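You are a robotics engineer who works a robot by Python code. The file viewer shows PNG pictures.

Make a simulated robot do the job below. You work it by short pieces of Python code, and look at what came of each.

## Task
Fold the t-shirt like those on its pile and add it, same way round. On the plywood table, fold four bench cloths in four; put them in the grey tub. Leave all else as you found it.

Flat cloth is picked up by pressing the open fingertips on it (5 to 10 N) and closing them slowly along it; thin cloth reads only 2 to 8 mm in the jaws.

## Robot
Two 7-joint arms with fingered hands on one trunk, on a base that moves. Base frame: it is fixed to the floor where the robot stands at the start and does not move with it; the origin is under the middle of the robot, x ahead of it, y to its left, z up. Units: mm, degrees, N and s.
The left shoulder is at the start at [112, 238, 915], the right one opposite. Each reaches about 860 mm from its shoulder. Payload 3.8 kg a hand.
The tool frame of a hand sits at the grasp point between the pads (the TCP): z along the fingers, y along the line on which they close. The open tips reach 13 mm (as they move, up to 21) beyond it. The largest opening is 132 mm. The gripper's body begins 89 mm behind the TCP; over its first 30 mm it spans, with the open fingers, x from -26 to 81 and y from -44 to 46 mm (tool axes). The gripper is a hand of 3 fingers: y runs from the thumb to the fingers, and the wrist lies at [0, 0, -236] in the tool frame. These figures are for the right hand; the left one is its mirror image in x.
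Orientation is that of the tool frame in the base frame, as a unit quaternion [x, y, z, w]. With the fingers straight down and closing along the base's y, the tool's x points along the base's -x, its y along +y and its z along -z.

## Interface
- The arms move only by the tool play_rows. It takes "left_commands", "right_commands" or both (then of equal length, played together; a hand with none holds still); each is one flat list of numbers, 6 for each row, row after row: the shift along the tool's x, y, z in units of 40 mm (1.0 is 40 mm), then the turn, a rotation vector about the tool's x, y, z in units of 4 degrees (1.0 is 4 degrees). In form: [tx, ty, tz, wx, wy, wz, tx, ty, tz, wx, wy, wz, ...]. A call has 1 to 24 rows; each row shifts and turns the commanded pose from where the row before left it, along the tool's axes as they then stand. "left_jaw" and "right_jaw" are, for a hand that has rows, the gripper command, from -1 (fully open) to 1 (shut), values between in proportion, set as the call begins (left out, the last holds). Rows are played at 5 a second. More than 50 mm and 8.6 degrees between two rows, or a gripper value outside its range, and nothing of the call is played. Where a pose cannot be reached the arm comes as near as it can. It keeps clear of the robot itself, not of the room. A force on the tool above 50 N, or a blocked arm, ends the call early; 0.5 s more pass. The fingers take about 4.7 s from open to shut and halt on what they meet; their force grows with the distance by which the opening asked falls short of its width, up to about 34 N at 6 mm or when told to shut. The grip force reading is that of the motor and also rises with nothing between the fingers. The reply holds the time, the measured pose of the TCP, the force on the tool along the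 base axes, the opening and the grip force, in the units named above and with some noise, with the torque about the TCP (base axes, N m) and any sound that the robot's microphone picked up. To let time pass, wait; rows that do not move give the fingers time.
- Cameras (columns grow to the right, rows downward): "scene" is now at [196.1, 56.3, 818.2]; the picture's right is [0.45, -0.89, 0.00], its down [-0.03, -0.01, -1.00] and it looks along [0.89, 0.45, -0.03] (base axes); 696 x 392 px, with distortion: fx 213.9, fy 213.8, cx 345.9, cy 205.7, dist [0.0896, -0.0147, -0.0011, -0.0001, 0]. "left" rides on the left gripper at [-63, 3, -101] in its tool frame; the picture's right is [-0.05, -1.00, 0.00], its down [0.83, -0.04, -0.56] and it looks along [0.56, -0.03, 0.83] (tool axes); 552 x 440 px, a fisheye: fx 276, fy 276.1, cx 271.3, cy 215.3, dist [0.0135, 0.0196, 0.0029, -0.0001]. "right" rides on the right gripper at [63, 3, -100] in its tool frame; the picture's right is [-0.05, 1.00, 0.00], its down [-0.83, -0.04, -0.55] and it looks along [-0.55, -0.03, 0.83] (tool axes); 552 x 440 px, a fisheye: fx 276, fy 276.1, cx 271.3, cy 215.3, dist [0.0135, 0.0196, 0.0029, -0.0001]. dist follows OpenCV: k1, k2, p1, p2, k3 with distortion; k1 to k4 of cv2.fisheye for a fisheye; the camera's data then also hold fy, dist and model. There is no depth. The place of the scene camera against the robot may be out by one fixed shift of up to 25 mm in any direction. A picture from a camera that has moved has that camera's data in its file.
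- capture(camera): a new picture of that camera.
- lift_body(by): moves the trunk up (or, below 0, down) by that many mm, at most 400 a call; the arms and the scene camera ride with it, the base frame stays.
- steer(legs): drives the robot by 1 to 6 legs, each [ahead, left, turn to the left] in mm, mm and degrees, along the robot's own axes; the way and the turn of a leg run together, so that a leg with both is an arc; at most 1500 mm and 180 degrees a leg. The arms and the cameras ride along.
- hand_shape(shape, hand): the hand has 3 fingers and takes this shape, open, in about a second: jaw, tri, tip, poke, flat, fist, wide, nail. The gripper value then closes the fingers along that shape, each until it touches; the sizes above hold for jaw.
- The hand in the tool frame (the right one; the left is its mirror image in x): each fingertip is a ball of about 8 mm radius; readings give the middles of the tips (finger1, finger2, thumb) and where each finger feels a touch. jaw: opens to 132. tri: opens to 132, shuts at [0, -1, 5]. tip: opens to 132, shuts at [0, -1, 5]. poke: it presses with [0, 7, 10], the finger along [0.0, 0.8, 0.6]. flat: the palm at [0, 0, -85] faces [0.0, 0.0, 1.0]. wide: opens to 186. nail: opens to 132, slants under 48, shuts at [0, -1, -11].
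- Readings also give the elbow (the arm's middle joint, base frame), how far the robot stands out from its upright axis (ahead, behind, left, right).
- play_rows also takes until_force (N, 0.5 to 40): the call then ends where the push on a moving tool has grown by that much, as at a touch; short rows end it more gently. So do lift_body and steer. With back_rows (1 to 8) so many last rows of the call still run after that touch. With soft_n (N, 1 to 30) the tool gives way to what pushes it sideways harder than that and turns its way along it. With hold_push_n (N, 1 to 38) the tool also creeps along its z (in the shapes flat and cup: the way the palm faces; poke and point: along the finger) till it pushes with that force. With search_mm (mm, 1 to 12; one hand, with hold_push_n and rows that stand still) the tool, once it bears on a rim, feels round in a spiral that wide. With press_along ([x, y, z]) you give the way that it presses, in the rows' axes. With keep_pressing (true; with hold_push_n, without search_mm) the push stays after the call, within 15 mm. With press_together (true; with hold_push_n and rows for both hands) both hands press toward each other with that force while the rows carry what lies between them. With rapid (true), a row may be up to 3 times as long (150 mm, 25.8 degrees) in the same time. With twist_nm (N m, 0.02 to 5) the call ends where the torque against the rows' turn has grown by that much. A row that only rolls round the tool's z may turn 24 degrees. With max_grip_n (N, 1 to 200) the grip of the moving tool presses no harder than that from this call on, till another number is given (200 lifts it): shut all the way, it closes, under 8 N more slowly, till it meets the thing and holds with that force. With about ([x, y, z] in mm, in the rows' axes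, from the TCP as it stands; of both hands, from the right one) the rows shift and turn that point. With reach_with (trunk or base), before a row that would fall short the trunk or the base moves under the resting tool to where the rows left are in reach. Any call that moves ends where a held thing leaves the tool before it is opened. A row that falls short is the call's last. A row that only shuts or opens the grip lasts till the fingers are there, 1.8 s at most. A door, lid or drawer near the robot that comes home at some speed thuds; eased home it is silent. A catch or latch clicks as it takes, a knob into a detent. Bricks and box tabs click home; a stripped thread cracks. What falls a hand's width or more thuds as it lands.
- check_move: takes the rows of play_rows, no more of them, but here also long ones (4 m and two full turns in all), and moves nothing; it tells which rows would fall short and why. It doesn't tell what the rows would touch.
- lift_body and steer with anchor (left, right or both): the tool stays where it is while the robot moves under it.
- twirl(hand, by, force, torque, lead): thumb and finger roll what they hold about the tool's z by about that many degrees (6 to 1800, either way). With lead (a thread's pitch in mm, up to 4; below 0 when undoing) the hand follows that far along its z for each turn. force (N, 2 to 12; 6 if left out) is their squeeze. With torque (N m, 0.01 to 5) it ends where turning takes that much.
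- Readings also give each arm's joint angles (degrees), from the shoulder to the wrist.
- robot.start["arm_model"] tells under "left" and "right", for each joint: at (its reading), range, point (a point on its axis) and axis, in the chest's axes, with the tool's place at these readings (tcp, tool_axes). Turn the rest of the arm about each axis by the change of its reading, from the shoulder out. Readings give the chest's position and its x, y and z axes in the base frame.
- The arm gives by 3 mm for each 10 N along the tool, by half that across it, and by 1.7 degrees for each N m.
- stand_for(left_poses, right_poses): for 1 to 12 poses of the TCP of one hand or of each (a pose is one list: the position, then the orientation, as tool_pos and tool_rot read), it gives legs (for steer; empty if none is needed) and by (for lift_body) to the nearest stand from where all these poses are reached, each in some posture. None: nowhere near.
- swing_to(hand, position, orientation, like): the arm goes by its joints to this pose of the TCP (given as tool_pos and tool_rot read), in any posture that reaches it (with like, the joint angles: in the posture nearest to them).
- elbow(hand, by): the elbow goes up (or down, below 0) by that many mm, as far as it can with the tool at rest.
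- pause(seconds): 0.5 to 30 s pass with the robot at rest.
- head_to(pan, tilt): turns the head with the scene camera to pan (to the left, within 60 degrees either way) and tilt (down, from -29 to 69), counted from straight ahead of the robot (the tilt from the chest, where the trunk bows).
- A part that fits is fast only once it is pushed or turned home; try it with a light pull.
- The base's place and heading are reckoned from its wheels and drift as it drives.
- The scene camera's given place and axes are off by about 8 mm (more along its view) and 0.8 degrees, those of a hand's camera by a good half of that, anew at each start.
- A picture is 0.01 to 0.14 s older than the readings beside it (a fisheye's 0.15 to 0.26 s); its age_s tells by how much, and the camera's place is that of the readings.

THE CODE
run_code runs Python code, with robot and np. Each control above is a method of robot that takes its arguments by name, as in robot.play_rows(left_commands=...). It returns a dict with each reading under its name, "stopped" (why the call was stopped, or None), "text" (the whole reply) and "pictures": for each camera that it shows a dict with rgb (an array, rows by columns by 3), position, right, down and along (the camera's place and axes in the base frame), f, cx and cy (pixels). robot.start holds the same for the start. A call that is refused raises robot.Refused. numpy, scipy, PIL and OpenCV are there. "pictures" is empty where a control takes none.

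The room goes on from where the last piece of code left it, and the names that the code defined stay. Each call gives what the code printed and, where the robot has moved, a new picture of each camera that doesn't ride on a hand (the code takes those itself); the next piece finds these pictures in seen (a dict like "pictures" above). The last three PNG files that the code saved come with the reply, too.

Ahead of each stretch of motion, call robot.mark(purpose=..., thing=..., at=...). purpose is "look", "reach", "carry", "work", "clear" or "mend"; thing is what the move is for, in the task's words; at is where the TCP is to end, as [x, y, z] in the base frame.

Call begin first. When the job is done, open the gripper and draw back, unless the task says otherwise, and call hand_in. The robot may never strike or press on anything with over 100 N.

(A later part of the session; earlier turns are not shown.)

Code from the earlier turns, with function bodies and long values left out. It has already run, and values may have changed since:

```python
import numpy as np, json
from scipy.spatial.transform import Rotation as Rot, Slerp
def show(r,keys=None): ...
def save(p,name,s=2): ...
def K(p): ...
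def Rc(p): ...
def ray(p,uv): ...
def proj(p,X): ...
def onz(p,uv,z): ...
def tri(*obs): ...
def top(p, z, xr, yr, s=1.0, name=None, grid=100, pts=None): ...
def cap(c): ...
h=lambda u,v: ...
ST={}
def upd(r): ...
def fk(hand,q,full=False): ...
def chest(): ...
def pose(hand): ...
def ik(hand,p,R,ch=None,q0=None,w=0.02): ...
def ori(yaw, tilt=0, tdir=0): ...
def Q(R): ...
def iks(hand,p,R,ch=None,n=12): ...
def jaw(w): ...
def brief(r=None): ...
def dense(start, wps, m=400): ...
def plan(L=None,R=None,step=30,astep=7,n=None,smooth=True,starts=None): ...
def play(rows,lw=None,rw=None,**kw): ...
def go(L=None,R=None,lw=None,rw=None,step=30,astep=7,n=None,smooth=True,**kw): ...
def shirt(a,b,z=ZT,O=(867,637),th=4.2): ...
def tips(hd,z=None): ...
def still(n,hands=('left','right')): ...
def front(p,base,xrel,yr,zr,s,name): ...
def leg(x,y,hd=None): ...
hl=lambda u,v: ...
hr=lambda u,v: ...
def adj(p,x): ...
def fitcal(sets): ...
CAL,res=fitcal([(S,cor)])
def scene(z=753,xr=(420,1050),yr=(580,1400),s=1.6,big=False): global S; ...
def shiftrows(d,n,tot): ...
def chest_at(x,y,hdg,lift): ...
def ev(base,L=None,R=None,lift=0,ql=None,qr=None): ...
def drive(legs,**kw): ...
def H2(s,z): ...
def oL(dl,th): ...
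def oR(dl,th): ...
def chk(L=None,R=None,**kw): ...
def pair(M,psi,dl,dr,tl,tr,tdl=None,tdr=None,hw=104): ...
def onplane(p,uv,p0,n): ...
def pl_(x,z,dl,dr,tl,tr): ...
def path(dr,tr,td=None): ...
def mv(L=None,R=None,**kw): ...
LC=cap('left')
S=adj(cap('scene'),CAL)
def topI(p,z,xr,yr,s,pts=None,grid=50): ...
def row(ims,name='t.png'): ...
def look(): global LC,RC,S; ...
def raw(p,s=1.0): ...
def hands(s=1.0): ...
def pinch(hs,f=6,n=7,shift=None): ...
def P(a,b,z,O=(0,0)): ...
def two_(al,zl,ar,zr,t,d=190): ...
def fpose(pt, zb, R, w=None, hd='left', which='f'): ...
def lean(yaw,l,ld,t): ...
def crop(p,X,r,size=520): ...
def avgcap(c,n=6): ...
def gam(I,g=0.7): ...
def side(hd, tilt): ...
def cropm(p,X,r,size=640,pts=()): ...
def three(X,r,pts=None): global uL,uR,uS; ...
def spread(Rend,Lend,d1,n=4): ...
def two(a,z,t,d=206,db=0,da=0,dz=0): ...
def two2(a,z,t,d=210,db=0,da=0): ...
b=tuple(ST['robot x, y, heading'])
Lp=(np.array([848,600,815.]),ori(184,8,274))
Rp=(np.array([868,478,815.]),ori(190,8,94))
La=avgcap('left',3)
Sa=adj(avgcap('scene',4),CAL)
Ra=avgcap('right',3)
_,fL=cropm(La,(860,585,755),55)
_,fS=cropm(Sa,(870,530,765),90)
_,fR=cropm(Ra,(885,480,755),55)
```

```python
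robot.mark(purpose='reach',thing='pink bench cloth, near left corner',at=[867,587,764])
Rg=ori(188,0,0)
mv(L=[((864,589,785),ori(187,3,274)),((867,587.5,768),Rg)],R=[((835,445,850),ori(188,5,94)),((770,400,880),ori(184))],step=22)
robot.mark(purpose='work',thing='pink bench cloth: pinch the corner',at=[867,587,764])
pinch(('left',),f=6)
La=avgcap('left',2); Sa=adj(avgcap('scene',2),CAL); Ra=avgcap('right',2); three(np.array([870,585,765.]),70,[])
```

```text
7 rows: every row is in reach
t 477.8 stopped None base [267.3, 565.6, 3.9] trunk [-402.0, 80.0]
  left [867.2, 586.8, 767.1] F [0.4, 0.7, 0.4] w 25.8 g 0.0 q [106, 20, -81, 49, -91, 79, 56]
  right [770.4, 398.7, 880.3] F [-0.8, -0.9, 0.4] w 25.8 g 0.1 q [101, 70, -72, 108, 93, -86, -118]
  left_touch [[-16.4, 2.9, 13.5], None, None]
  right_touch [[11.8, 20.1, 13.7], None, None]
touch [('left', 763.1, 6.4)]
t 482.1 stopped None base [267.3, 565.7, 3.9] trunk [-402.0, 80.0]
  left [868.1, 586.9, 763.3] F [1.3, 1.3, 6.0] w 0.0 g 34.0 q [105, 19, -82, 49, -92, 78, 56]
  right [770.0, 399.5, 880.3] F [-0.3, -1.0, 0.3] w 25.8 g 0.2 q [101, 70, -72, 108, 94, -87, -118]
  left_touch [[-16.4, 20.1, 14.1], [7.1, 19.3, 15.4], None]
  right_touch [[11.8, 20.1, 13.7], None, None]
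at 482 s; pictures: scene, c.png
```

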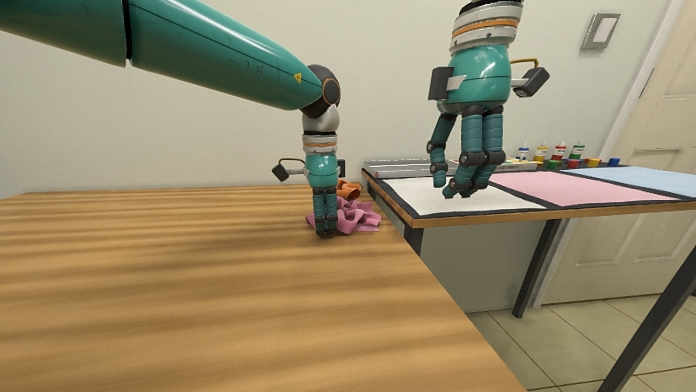

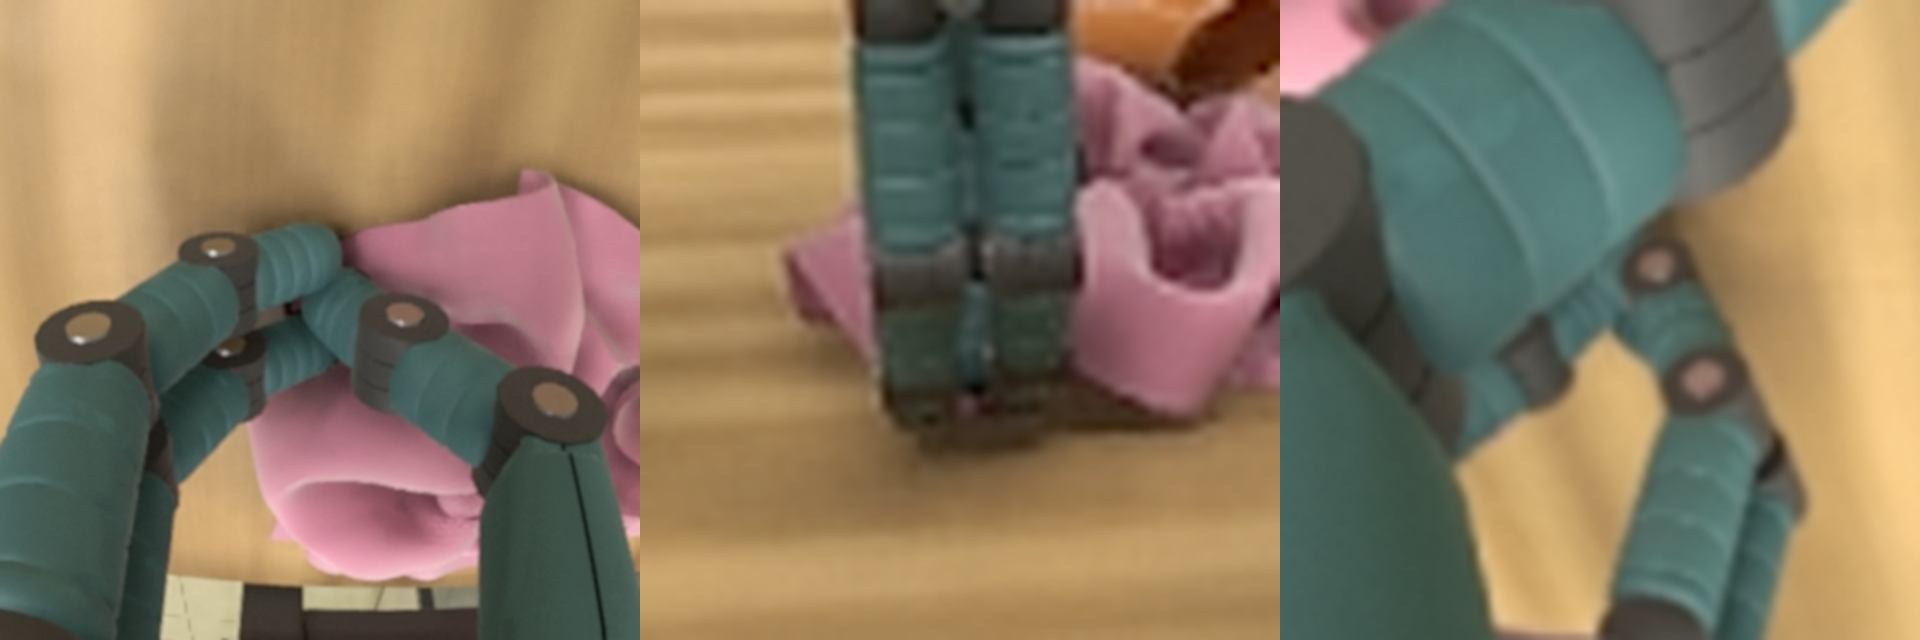

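```python
robot.mark(purpose='carry',thing='pink bench cloth: lift it to hang free',at=[760,640,1070])
mv(L=[((864,590,790),Rg),((852,598,830),Rg)],step=16)
La=avgcap('left',2); Sa=adj(avgcap('scene',2),CAL); Ra=avgcap('right',2); three(np.array([870,585,795.]),90,[])
```

```text
5 rows: every row is in reach
t 483.6 stopped None base [267.3, 565.7, 3.9] trunk [-402.0, 79.0]
  left [852.2, 598.7, 827.5] F [0.5, 0.8, 0.3] w 0.0 g 34.1 q [109, 27, -79, 61, -89, 84, 62]
  right [770.3, 399.4, 880.3] F [-0.6, -0.6, 0.3] w 25.8 g 0.1 q [101, 70, -72, 108, 94, -87, -118]
  left_touch [[-16.4, 20.1, 14.1], [7.1, 19.3, 15.4], None]
  right_touch [[11.8, 20.1, 13.7], None, None]
at 484 s; pictures: scene, c.png
```

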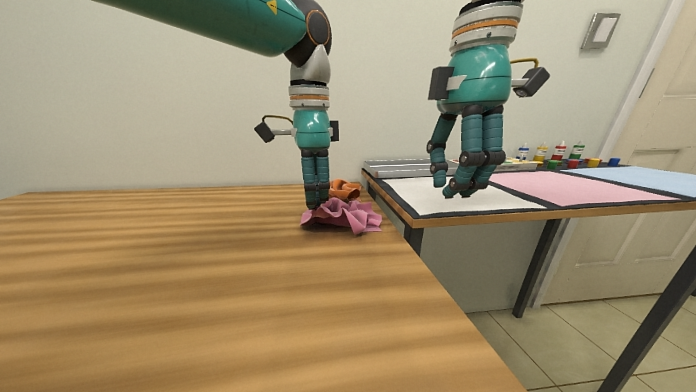

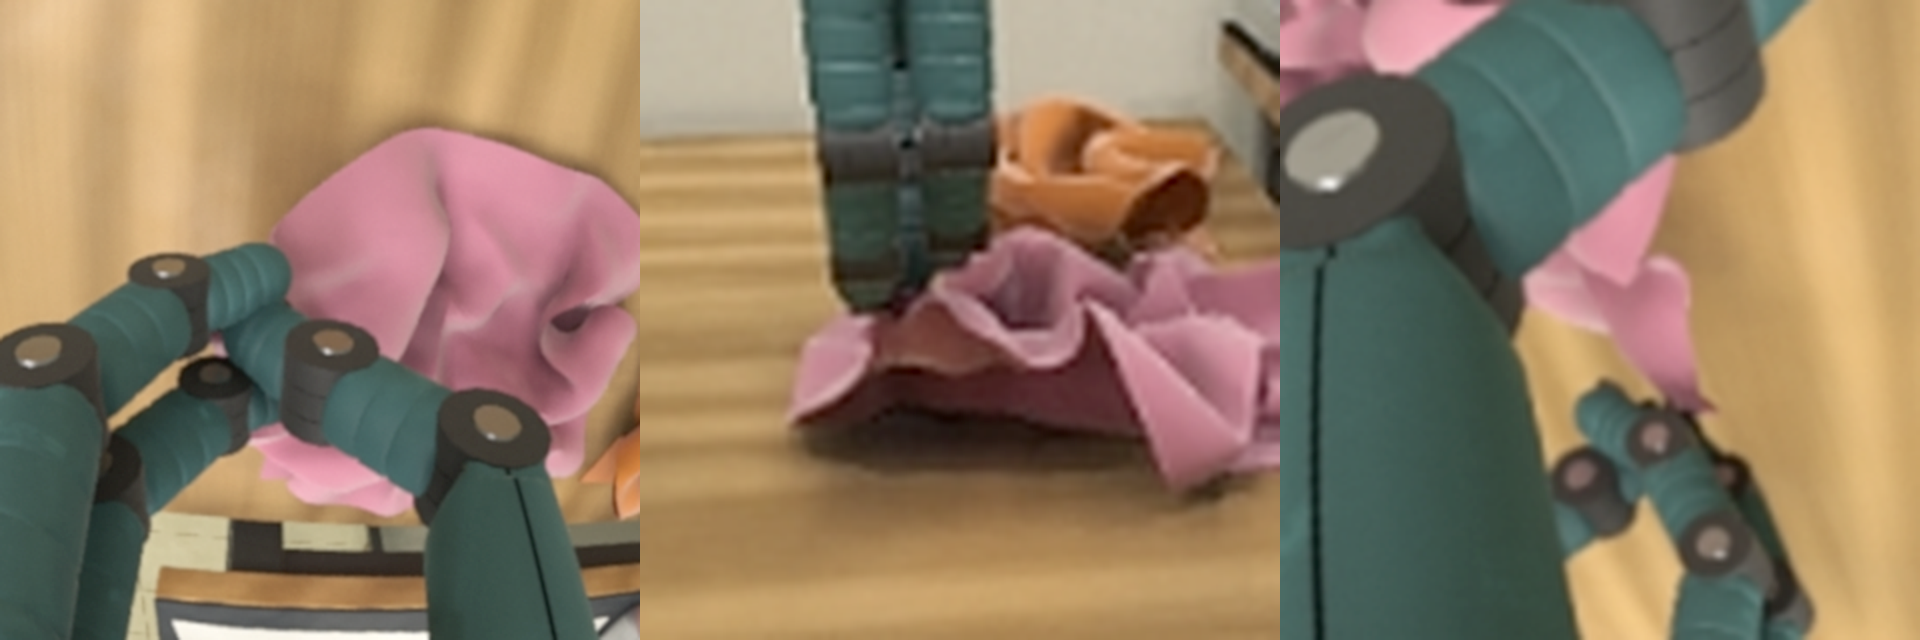

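```python
print(ST['left_fingertips'])
mv(L=[((840,605,900),ori(186,4,0)),((800,620,990),ori(180,15,0))],step=24)
r=upd(robot.lift_body(by=80,anchor='right')); brief()
look(); row([raw(LC,1.3),raw(S,1.45)],'h.png')
```

```text
[[-12.6, 3.6, 5.2], [12.4, -8.9, 0.2], [0.0, 0.7, -0.1]]
8 rows: every row is in reach
t 485.8 stopped None base [267.3, 565.6, 3.9] trunk [-402.0, 79.0]
  left [799.8, 619.7, 989.6] F [0.9, 0.3, 0.3] w 0.0 g 34.2 q [121, 45, -74, 96, -91, 90, 74]
  right [770.2, 399.4, 880.1] F [-0.4, -0.5, -0.1] w 25.8 g 0.0 q [101, 70, -72, 108, 94, -87, -118]
  left_touch [[-16.4, 20.1, 14.1], [7.1, 19.3, 15.4], None]
  right_touch [[11.8, 20.1, 13.7], None, None]
t 487.9 stopped None base [267.4, 565.7, 3.9] trunk [-482.0, 0.0]
  left [801.0, 620.0, 1065.8] F [0.7, 0.8, 0.4] w 0.0 g 33.9 q [102, 36, -71, 82, -94, 89, 64]
  right [770.0, 399.3, 878.1] F [-0.7, -0.5, 0.2] w 25.8 g 0.1 q [83, 55, -82, 92, 90, -76, -127]
  left_touch [[-16.4, 20.1, 14.1], [7.1, 19.3, 15.4], None]
  right_touch [[11.8, 20.1, 13.7], None, None]
at 489 s; pictures: scene, h.png
```

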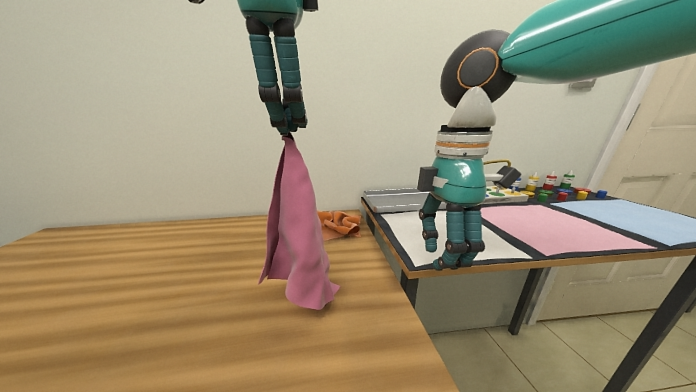

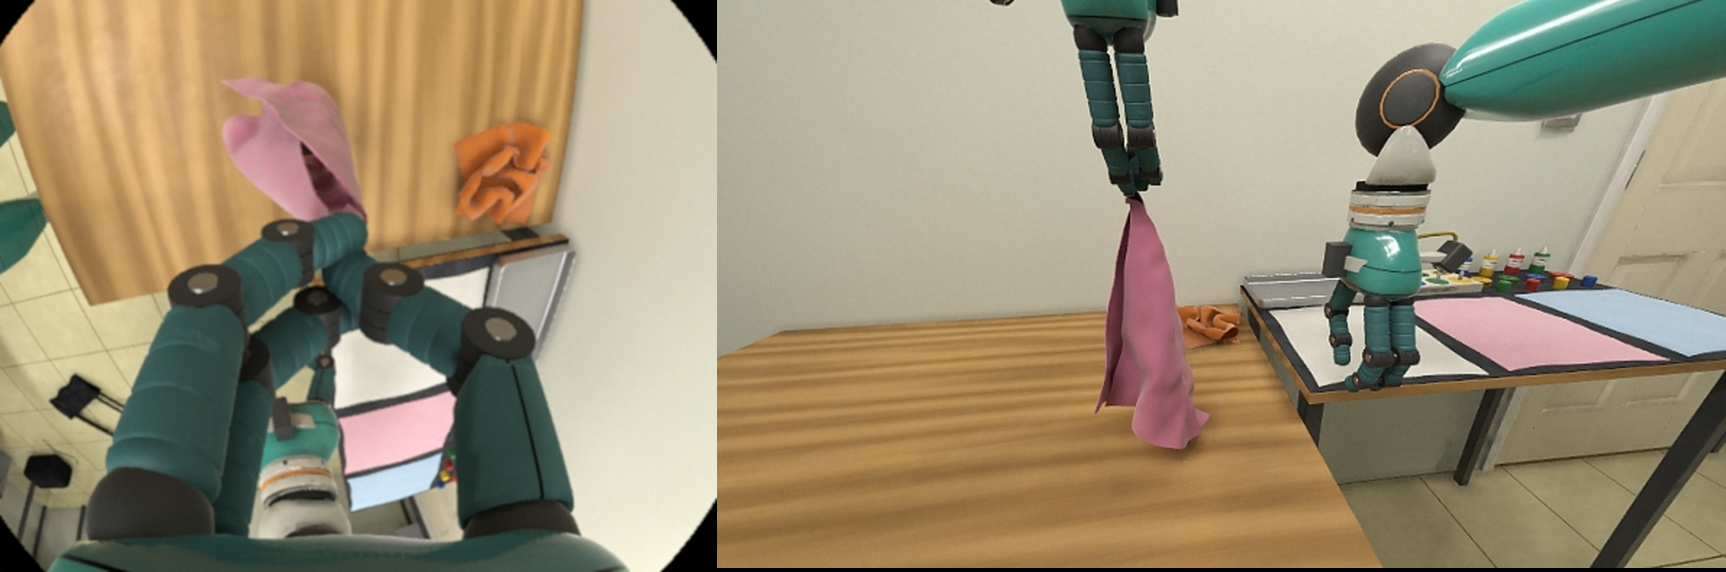

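```python
La=avgcap('left',3); Sa=adj(avgcap('scene',3),CAL); Ra=avgcap('right',2)
c0,e0=tri((La,(221/1.3,81/1.3)),(Sa,(378/1.45,414/1.45))); print(c0,e0, c0-pose('left')[0])
three(c0+np.array([20,-20,0]),90,[c0])
def sideR(hd,tilt): return ori(hd+90,tilt,hd)
b2=(218,640,4); G=np.array([730,730,1095.])
for rot,t,td in((60,15,40),(70,15,40),(100,15,40),(100,12,10)):
    c=G+Rot.from_euler('z',rot,degrees=True).apply(c0-pose('left')[0]); print(c.round())
    ev(b2,L=(G,ori(180+rot,t,td)),R=(c,sideR(55,56)),ql=ST['left_joint angles'],qr=[62,60,-78,110,123,-16,-110])
O=(585,820)
for a,z,t in((0,1030,12),(180,850,0),(20,775,15)):
    ev(b2,L=(P(a,110,z,O),ori(275,t,4)),ql=[100,60,-90,100,-90,80,160])
```

```text
[745.3 674.  848.2] [array([-0.4, -0.9]), array([ 0.9, -0.3])] [ -55.7   54.  -217.6]
[655. 709. 877.]
(218, 640, 4) 0:  l wrist[468, 18] [107, 36, -72, 81, -91, 100, 123] e0.0 r wrist[318, -114] [101, 38, -124, 118, 164, 41, -145] e0.0
[660. 696. 877.]
(218, 640, 4) 0:  l wrist[468, 18] [106, 36, -72, 81, -91, 100, 133] e0.0 r wrist[322, -127] [98, 42, -122, 118, 164, 39, -149] e0.0
[686. 666. 877.]
(218, 640, 4) 0:  l wrist[468, 18] [106, 36, -72, 81, -92, 100, 163] e0.0 r wrist[346, -159] [39, 42, -49, 115, 36, -44, -70] e0.0
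[686. 666. 877.]
(218, 640, 4) 0:  l wrist[468, 49] [104, 41, -70, 85, -89, 94, 162] e0.0 r wrist[346, -159] [39, 42, -49, 115, 36, -44, -70] e0.0
(218, 640, 4) 0:  l wrist[330, 264] [102, 89, -86, 131, -86, 75, 155] e0.0
(218, 640, 4) 0:  l wrist[559, 264] [84, 51, -88, 68, -84, 71, 124] e0.0
(218, 640, 4) 0:  l wrist[338, 264] [72, 70, -97, 118, -128, 54, 171] e0.0
at 489 s; pictures: c.png
```

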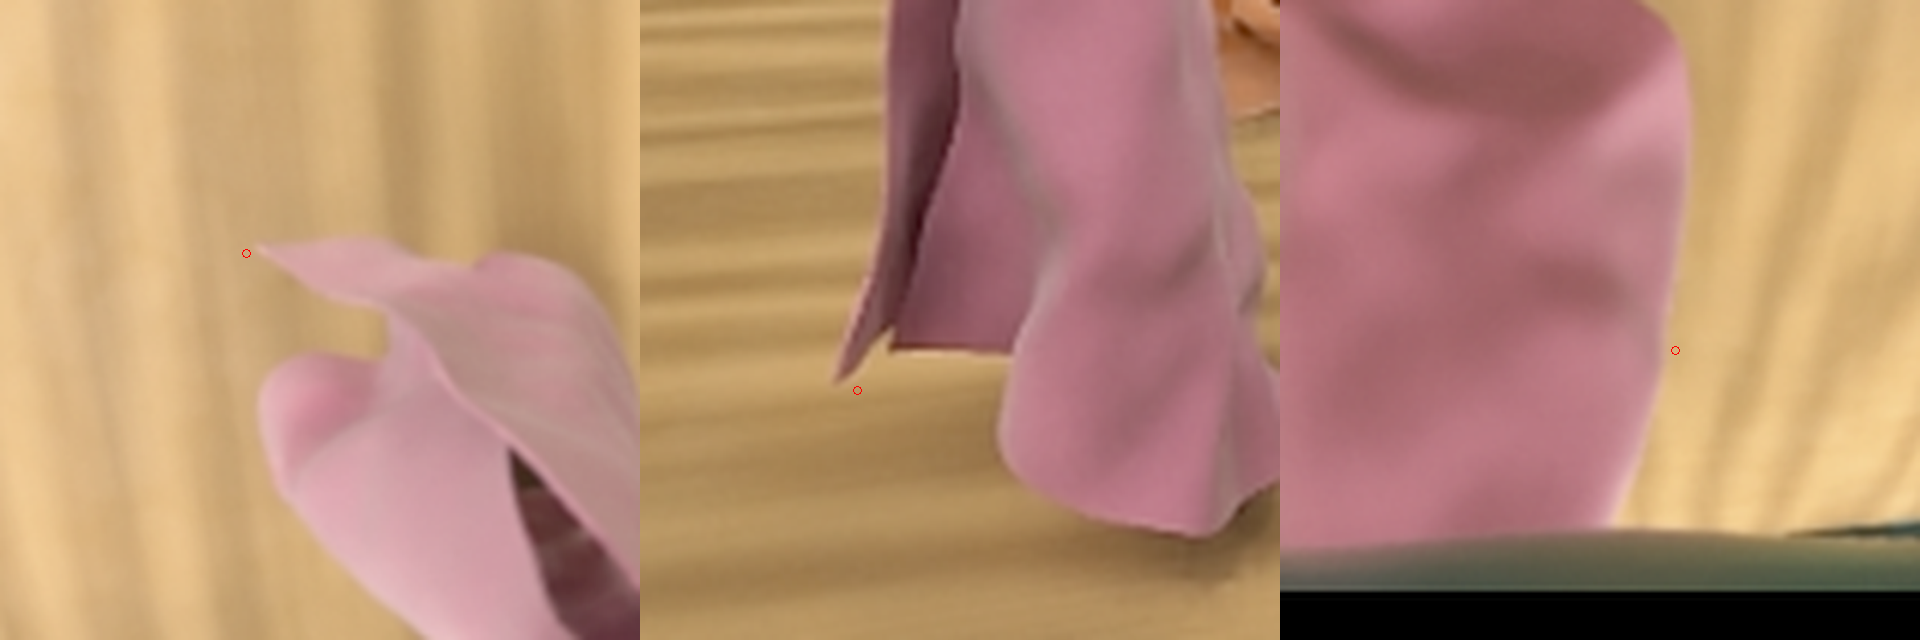

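```python
off=c0-pose('left')[0]
drive([leg(218,660,4)])
b=tuple(ST['robot x, y, heading']); G=np.array([775,705,1092.]); rot=66
c=G+Rot.from_euler('z',rot,degrees=True).apply(off); print(c)
Rr=sideR(70,55); pre=c-110*Rr[:,2]+np.array([0,0,-20]); print(pre)
ev(b,L=(G,ori(180+rot,15,40)),R=(c,Rr),ql=ST['left_joint angles'],qr=[62,60,-78,110,123,-16,-110])
Lw=[((765,708,1090),ori(213,15,20)),(G,ori(180+rot,15,40))]; Rw=[((690,510,890),sideR(85,28)),(pre,Rr)]
chk(L=Lw,R=Rw)
```

```text
t 491.1 stopped None base [220.9, 659.0, 4.3] trunk [-482.0, 0.0]
  left [751.2, 713.0, 1068.7] F [0.3, 0.7, 0.4] w 0.0 g 34.3 q [103, 36, -71, 82, -94, 89, 64]
  right [721.4, 492.4, 880.5] F [-0.7, -0.5, 0.2] w 25.8 g 0.0 q [83, 56, -82, 92, 90, -76, -127]
  left_touch [[-16.4, 20.1, 14.1], [7.1, 19.3, 15.4], None]
  right_touch [[11.8, 20.1, 13.7], None, None]
[703.01331427 676.07929674 874.4       ]
[672.19499931 591.40667229 917.493408  ]
(220.9, 659.0, 4.3) 0:  l wrist[506, -31] [109, 24, -73, 61, -94, 99, 121] e0.0 r wrist[402, -195] [60, 54, -72, 105, 72, -22, -95] e0.0
10 rows: every row is in reach
at 492 s; pictures: scene
```

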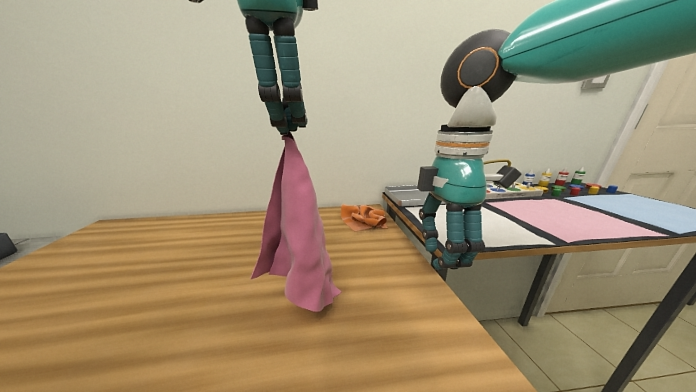

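```python
rot=80; Lw=[((765,708,1090),ori(220,15,20)),(G,ori(180+rot,15,40))]
robot.mark(purpose='reach',thing='pink bench cloth, second corner',at=c.round().tolist())
Rw=[((690,505,890),sideR(85,28)),(pre+np.array([0,-25,0]),Rr)]
mv(L=Lw,R=Rw,rw=30,step=28,astep=6)
robot.pause(seconds=0.8)
La=avgcap('left',2); Sa=adj(avgcap('scene',2),CAL); Ra=avgcap('right',2); three(c,110,[c])
```

```text
14 rows: every row is in reach
t 496.2 stopped None base [220.8, 659.2, 4.3] trunk [-482.0, 0.0]
  left [775.0, 704.5, 1092.5] F [0.6, 0.8, 0.5] w 0.0 g 3.0 q [109, 25, -73, 62, -94, 99, 135]
  right [672.4, 564.8, 916.6] F [-1.8, -0.3, -0.8] w 29.4 g 0.0 q [54, 75, -66, 116, 101, -21, -121]
  left_touch [[-16.4, 20.1, 14.1], [7.1, 19.3, 15.4], None]
  right_touch [[11.8, 20.1, 13.7], None, None]
at 497 s; pictures: scene, c.png
```

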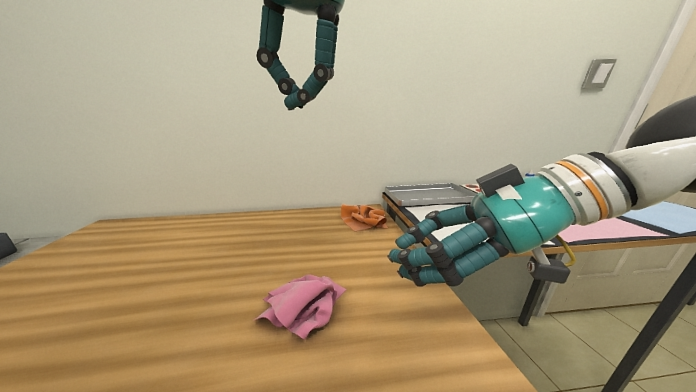

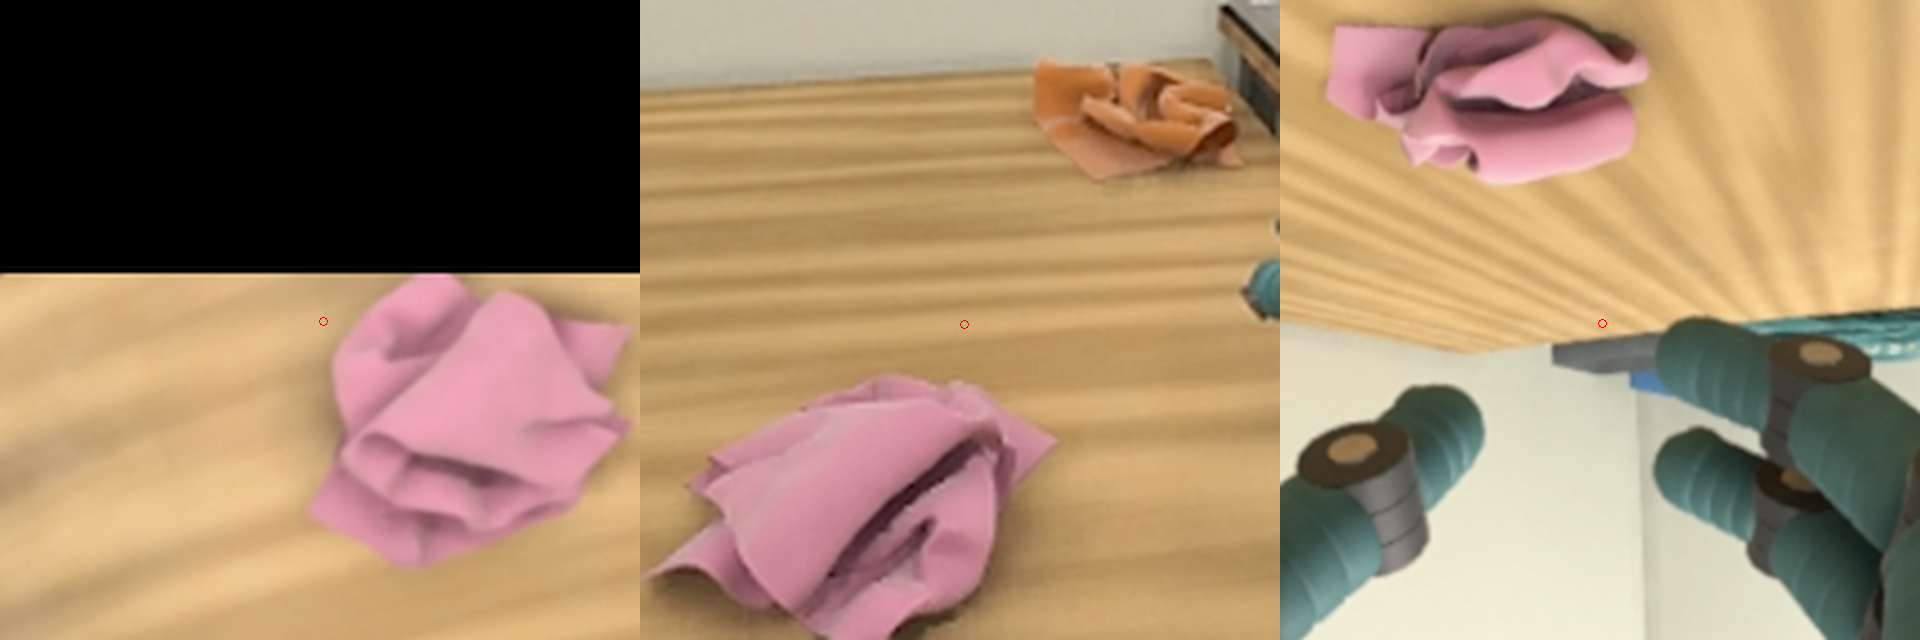

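```python
Xc=np.array([760,720,765.])
three(Xc,120,[])
row([topI(p,753,(630,890),(590,850),2.45) for p in (La,Sa,Ra)],'t.png')
```

```text
at 497 s; pictures: c.png, t.png
```

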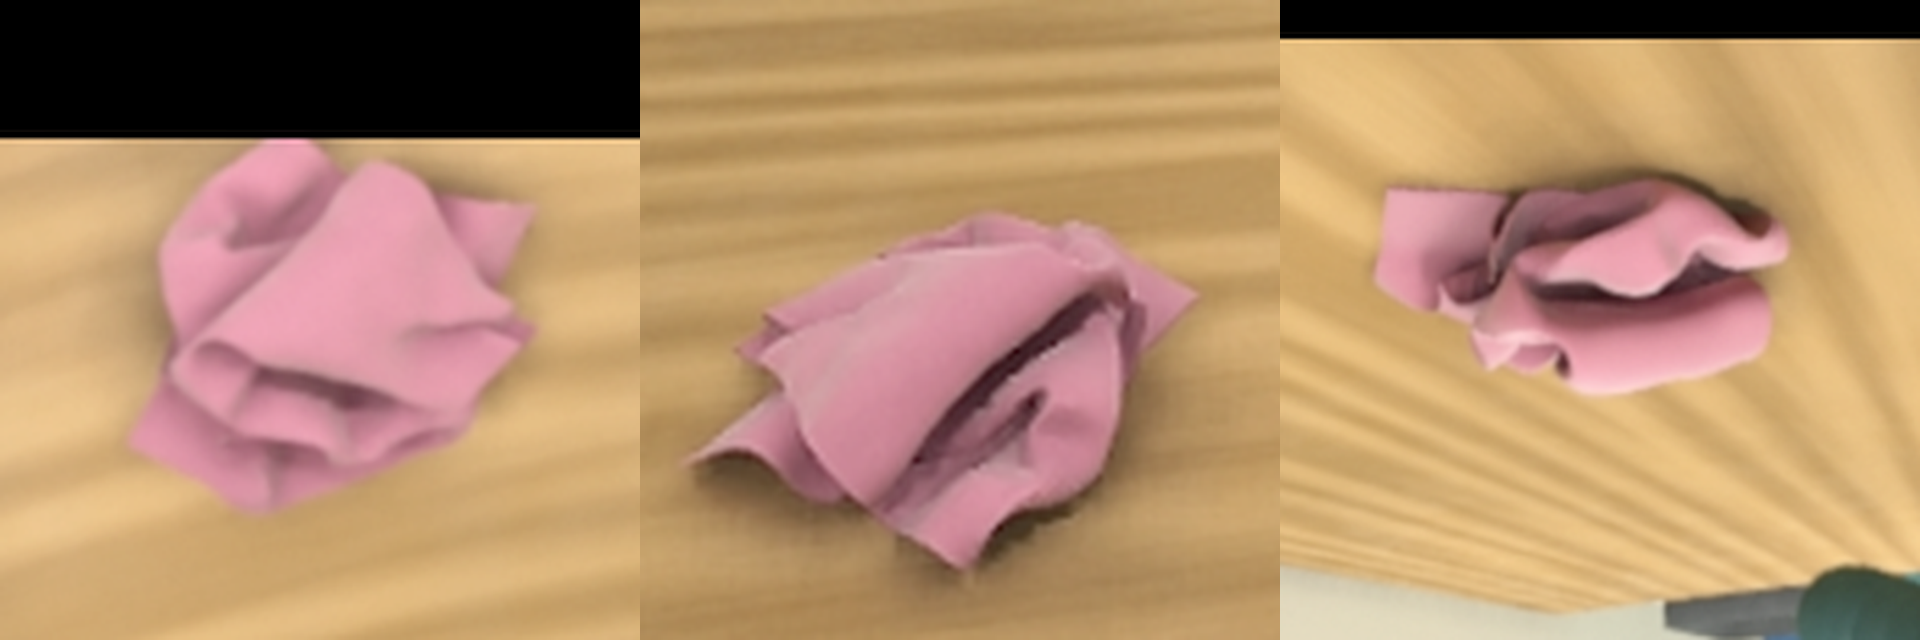

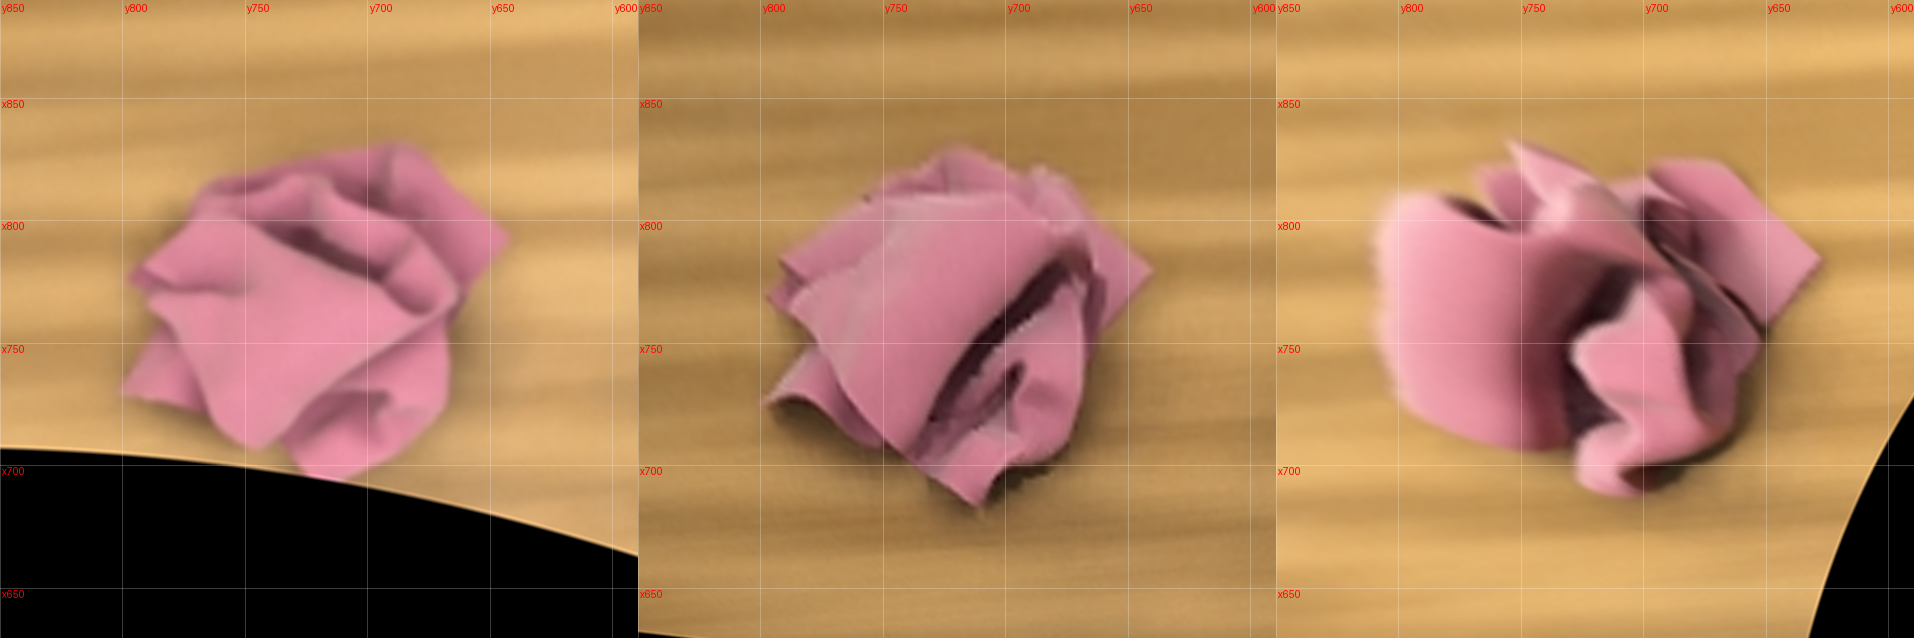

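```python
robot.mark(purpose='mend',thing='pink bench cloth that slipped: take it again by a corner',at=[785,650,764])
drive([leg(265,635,4)])
b=tuple(ST['robot x, y, heading'])
Lp=(np.array([785,650,805.]),ori(233))
ev(b,L=(np.array([785,650,764.]),ori(233)),ql=[90,20,-90,60,-85,65,110])
mv(L=[((800,665,950),ori(243,7,30)),Lp],R=[((705,490,915),sideR(72,52)),((695,450,910),sideR(75,50))],lw=26,step=35)
La=avgcap('left',3); Sa=adj(avgcap('scene',3),CAL); Ra=avgcap('right',2); three(np.array([790,655,755.]),60,[])
row([topI(p,751,(720,860),(590,730),4.4,pts=tips('left'),grid=25) for p in (La,Ra)],'t.png')
```

```text
t 498.6 stopped None base [263.8, 633.0, 3.7] trunk [-481.0, 0.0]
  left [817.5, 678.7, 1093.6] F [0.6, 0.7, 0.7] w 0.0 g 3.2 q [109, 25, -73, 62, -94, 99, 135]
  right [715.2, 539.5, 917.1] F [-2.2, 0.1, -0.6] w 29.4 g 0.0 q [54, 75, -66, 116, 101, -21, -121]
  left_touch [[-16.4, 20.1, 14.1], [7.1, 19.3, 15.4], None]
  right_touch [[11.8, 20.1, 13.7], None, None]
(263.8, 633.0, 3.7) 0:  l wrist[521, -17] [85, 11, -93, 47, -86, 67, 102] e0.0
9 rows: every row is in reach
t 501.4 stopped None base [264.0, 632.9, 3.7] trunk [-481.0, 0.0]
  left [785.8, 649.9, 804.7] F [0.5, 0.7, 0.5] w 26.3 g 0.0 q [83, 14, -80, 53, -98, 76, 105]
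  right [696.0, 450.6, 910.5] F [-1.6, -0.3, -0.5] w 29.4 g 0.0 q [42, 84, -54, 113, 124, -34, -150]
  left_touch [[-16.4, 20.1, 14.1], [7.1, 19.3, 15.4], None]
  right_touch [[11.8, 20.1, 13.7], None, None]
at 501 s; pictures: scene, c.png, t.png
```

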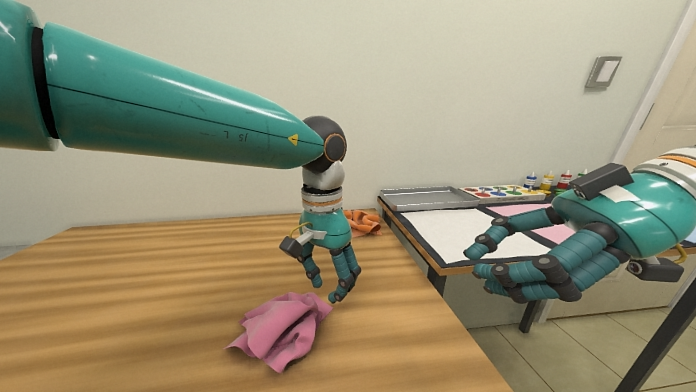

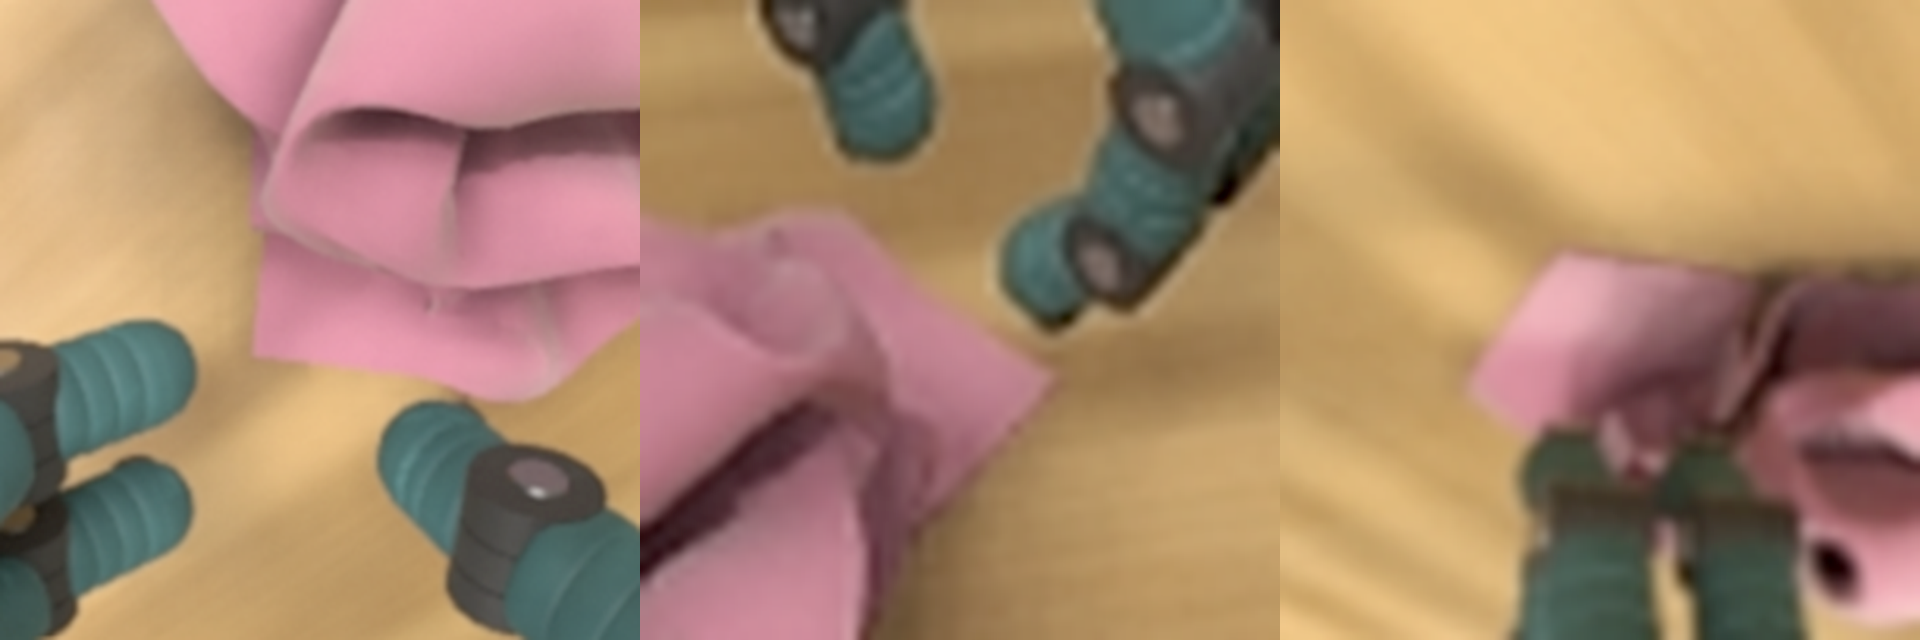

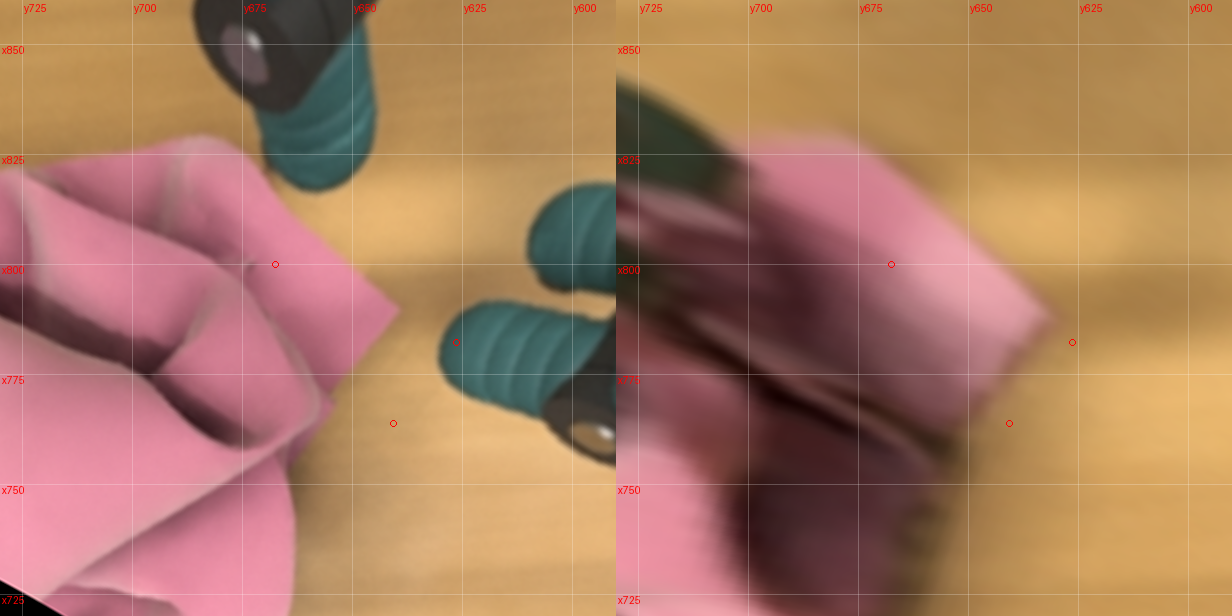

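```python
def corner_grip(c,hin,hlat,depth=35,lat=14,w=26):
    d=np.array([np.cos(np.radians(hin)),np.sin(np.radians(hin))]); l=np.array([np.cos(np.radians(hlat)),np.sin(np.radians(hlat))])
    th=np.array(c[:2])+depth*d+lat*l; return th-(w/2+9)*d
t=corner_grip((789,638),49,139,36,13.5); print(t)
go(L=[((t[0],t[1],767),ori(229))],step=14); brief()
pinch(('left',),f=6.5)
print(ST['left_fingertips'])
La=avgcap('left',2); Sa=adj(avgcap('scene',2),CAL); Ra=avgcap('right',2); three(np.array([790,655,765.]),60,[])
```

```text
[787.99624707 657.42273101]
t 502.5 stopped None base [264.0, 632.9, 3.7] trunk [-481.0, 0.0]
  left [788.5, 657.2, 766.6] F [0.5, 0.9, 0.4] w 26.3 g 0.0 q [81, 11, -81, 46, -98, 73, 97]
  right [696.1, 450.7, 910.7] F [-1.8, -0.2, -0.5] w 29.4 g 0.1 q [42, 84, -54, 113, 124, -34, -150]
  left_touch [[-16.4, 20.1, 14.1], [7.1, 19.3, 15.4], None]
  right_touch [[11.8, 20.1, 13.7], None, None]
touch [('left', 763.3, 7.4)]
t 507.2 stopped None base [264.0, 632.9, 3.7] trunk [-481.0, 0.0]
  left [788.4, 656.4, 757.1] F [-0.5, 1.4, 6.7] w 0.0 g 34.4 q [80, 10, -81, 45, -99, 72, 96]
  right [695.7, 450.6, 910.3] F [-1.6, -0.1, -0.6] w 29.4 g 0.1 q [42, 84, -54, 113, 124, -34, -150]
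  left_touch [[-16.4, 20.1, 14.1], [7.1, 19.3, 15.4], None]
  right_touch [[11.8, 20.1, 13.7], None, None]
[[-11.3, -11.0, -1.6], [11.4, -10.9, -1.0], [1.1, 10.2, -4.0]]
at 507 s; pictures: scene, c.png
```

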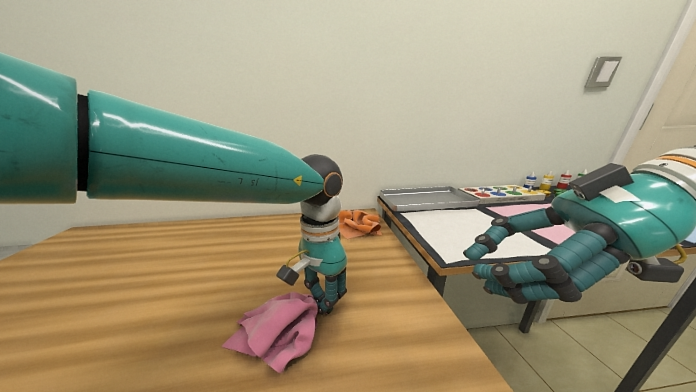

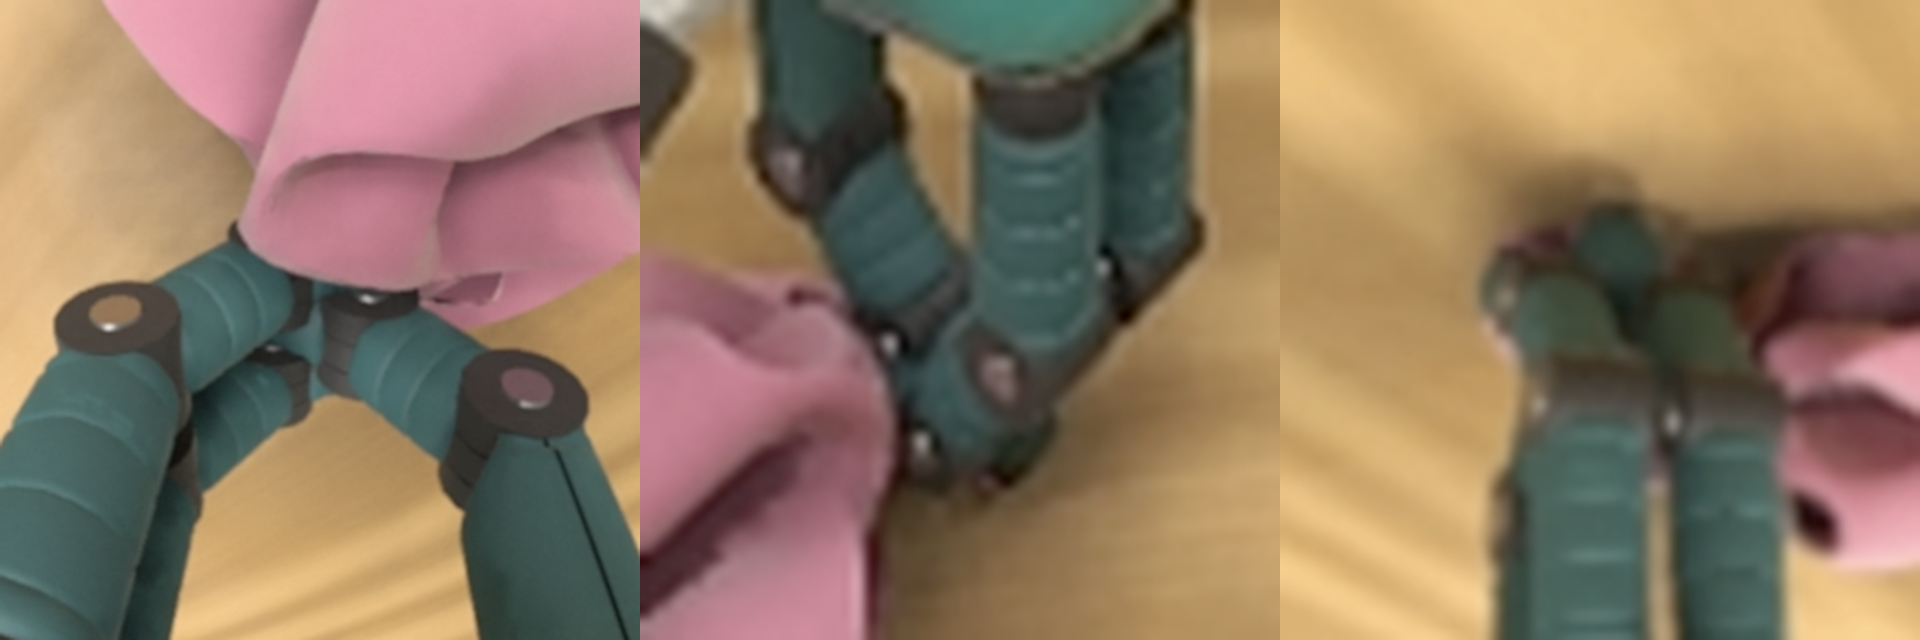

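```python
mv(L=[((791,652,785),ori(229)),((792,648,825),ori(229))],step=16)
print(ST['left_fingertips'])
La=avgcap('left',2); Sa=adj(avgcap('scene',2),CAL); Ra=avgcap('right',2); three(np.array([790,655,800.]),70,[])
```

```text
5 rows: every row is in reach
t 509.2 stopped None base [264.0, 632.9, 3.7] trunk [-482.0, 0.0]
  left [792.2, 649.3, 822.6] F [0.6, 0.7, 0.2] w 0.0 g 2.5 q [85, 14, -79, 52, -96, 78, 100]
  right [696.1, 450.7, 910.8] F [-1.8, -0.2, -0.3] w 29.4 g 0.0 q [42, 84, -54, 113, 124, -34, -150]
  left_touch [[-16.4, 20.1, 14.1], [7.1, 19.3, 15.4], None]
  right_touch [[11.8, 20.1, 13.7], None, None]
[[-12.3, -5.6, 0.8], [12.6, -7.2, 0.8], [-0.2, 7.7, -2.3]]
at 512 s; pictures: scene, c.png
```

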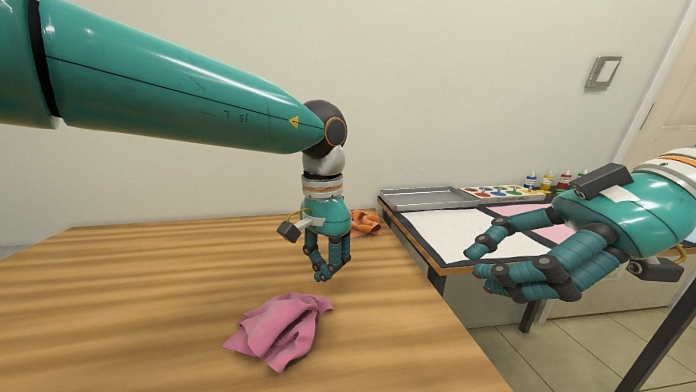

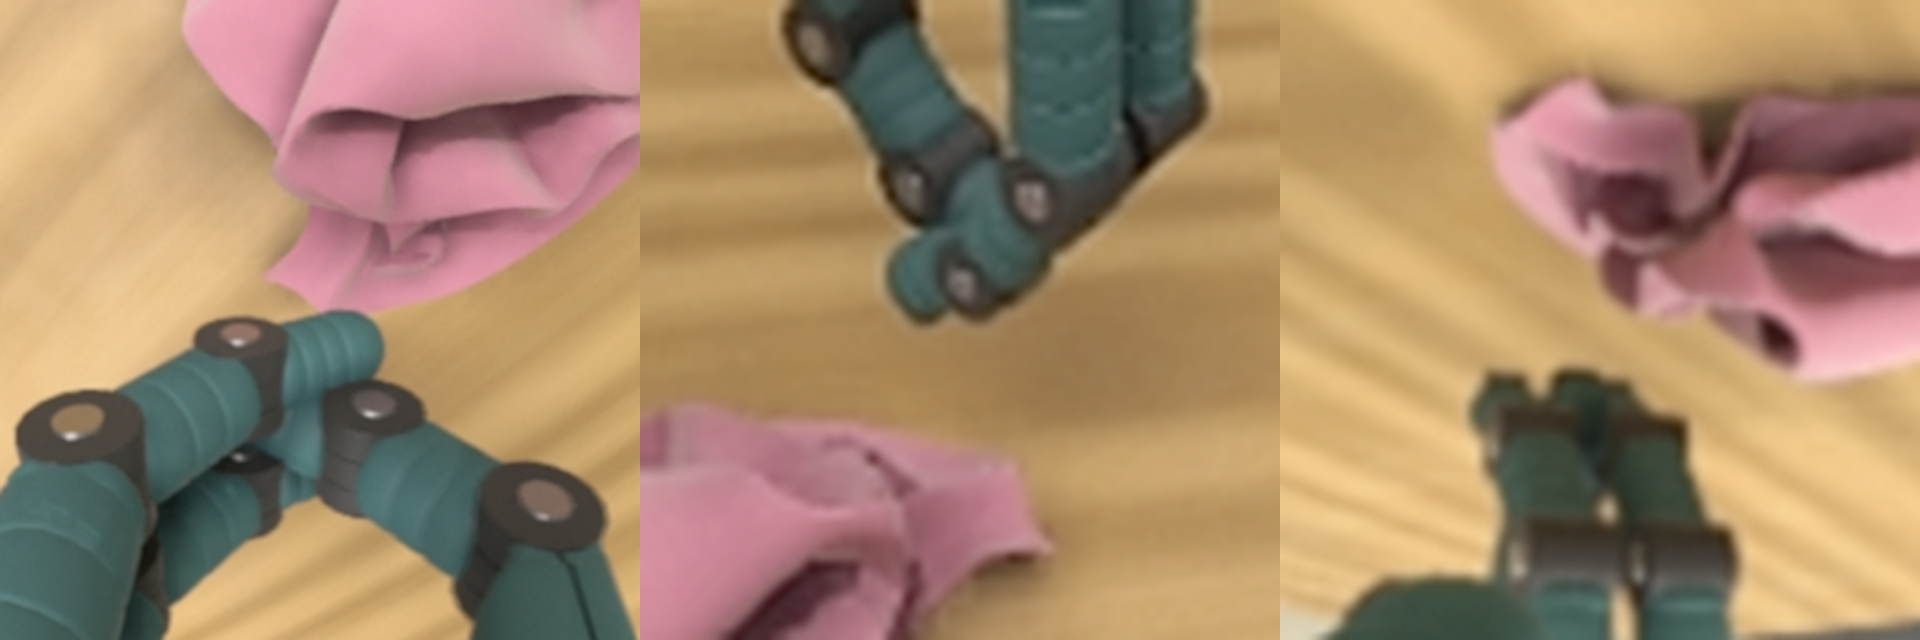

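```python
row([topI(p,753,(680,860),(610,820),3.0,pts=tips('left'),grid=25) for p in (La,Sa,Ra)],'t.png')
three(np.array([760,715,765.]),110,[])
```

```text
at 512 s; pictures: t.png, c.png
```

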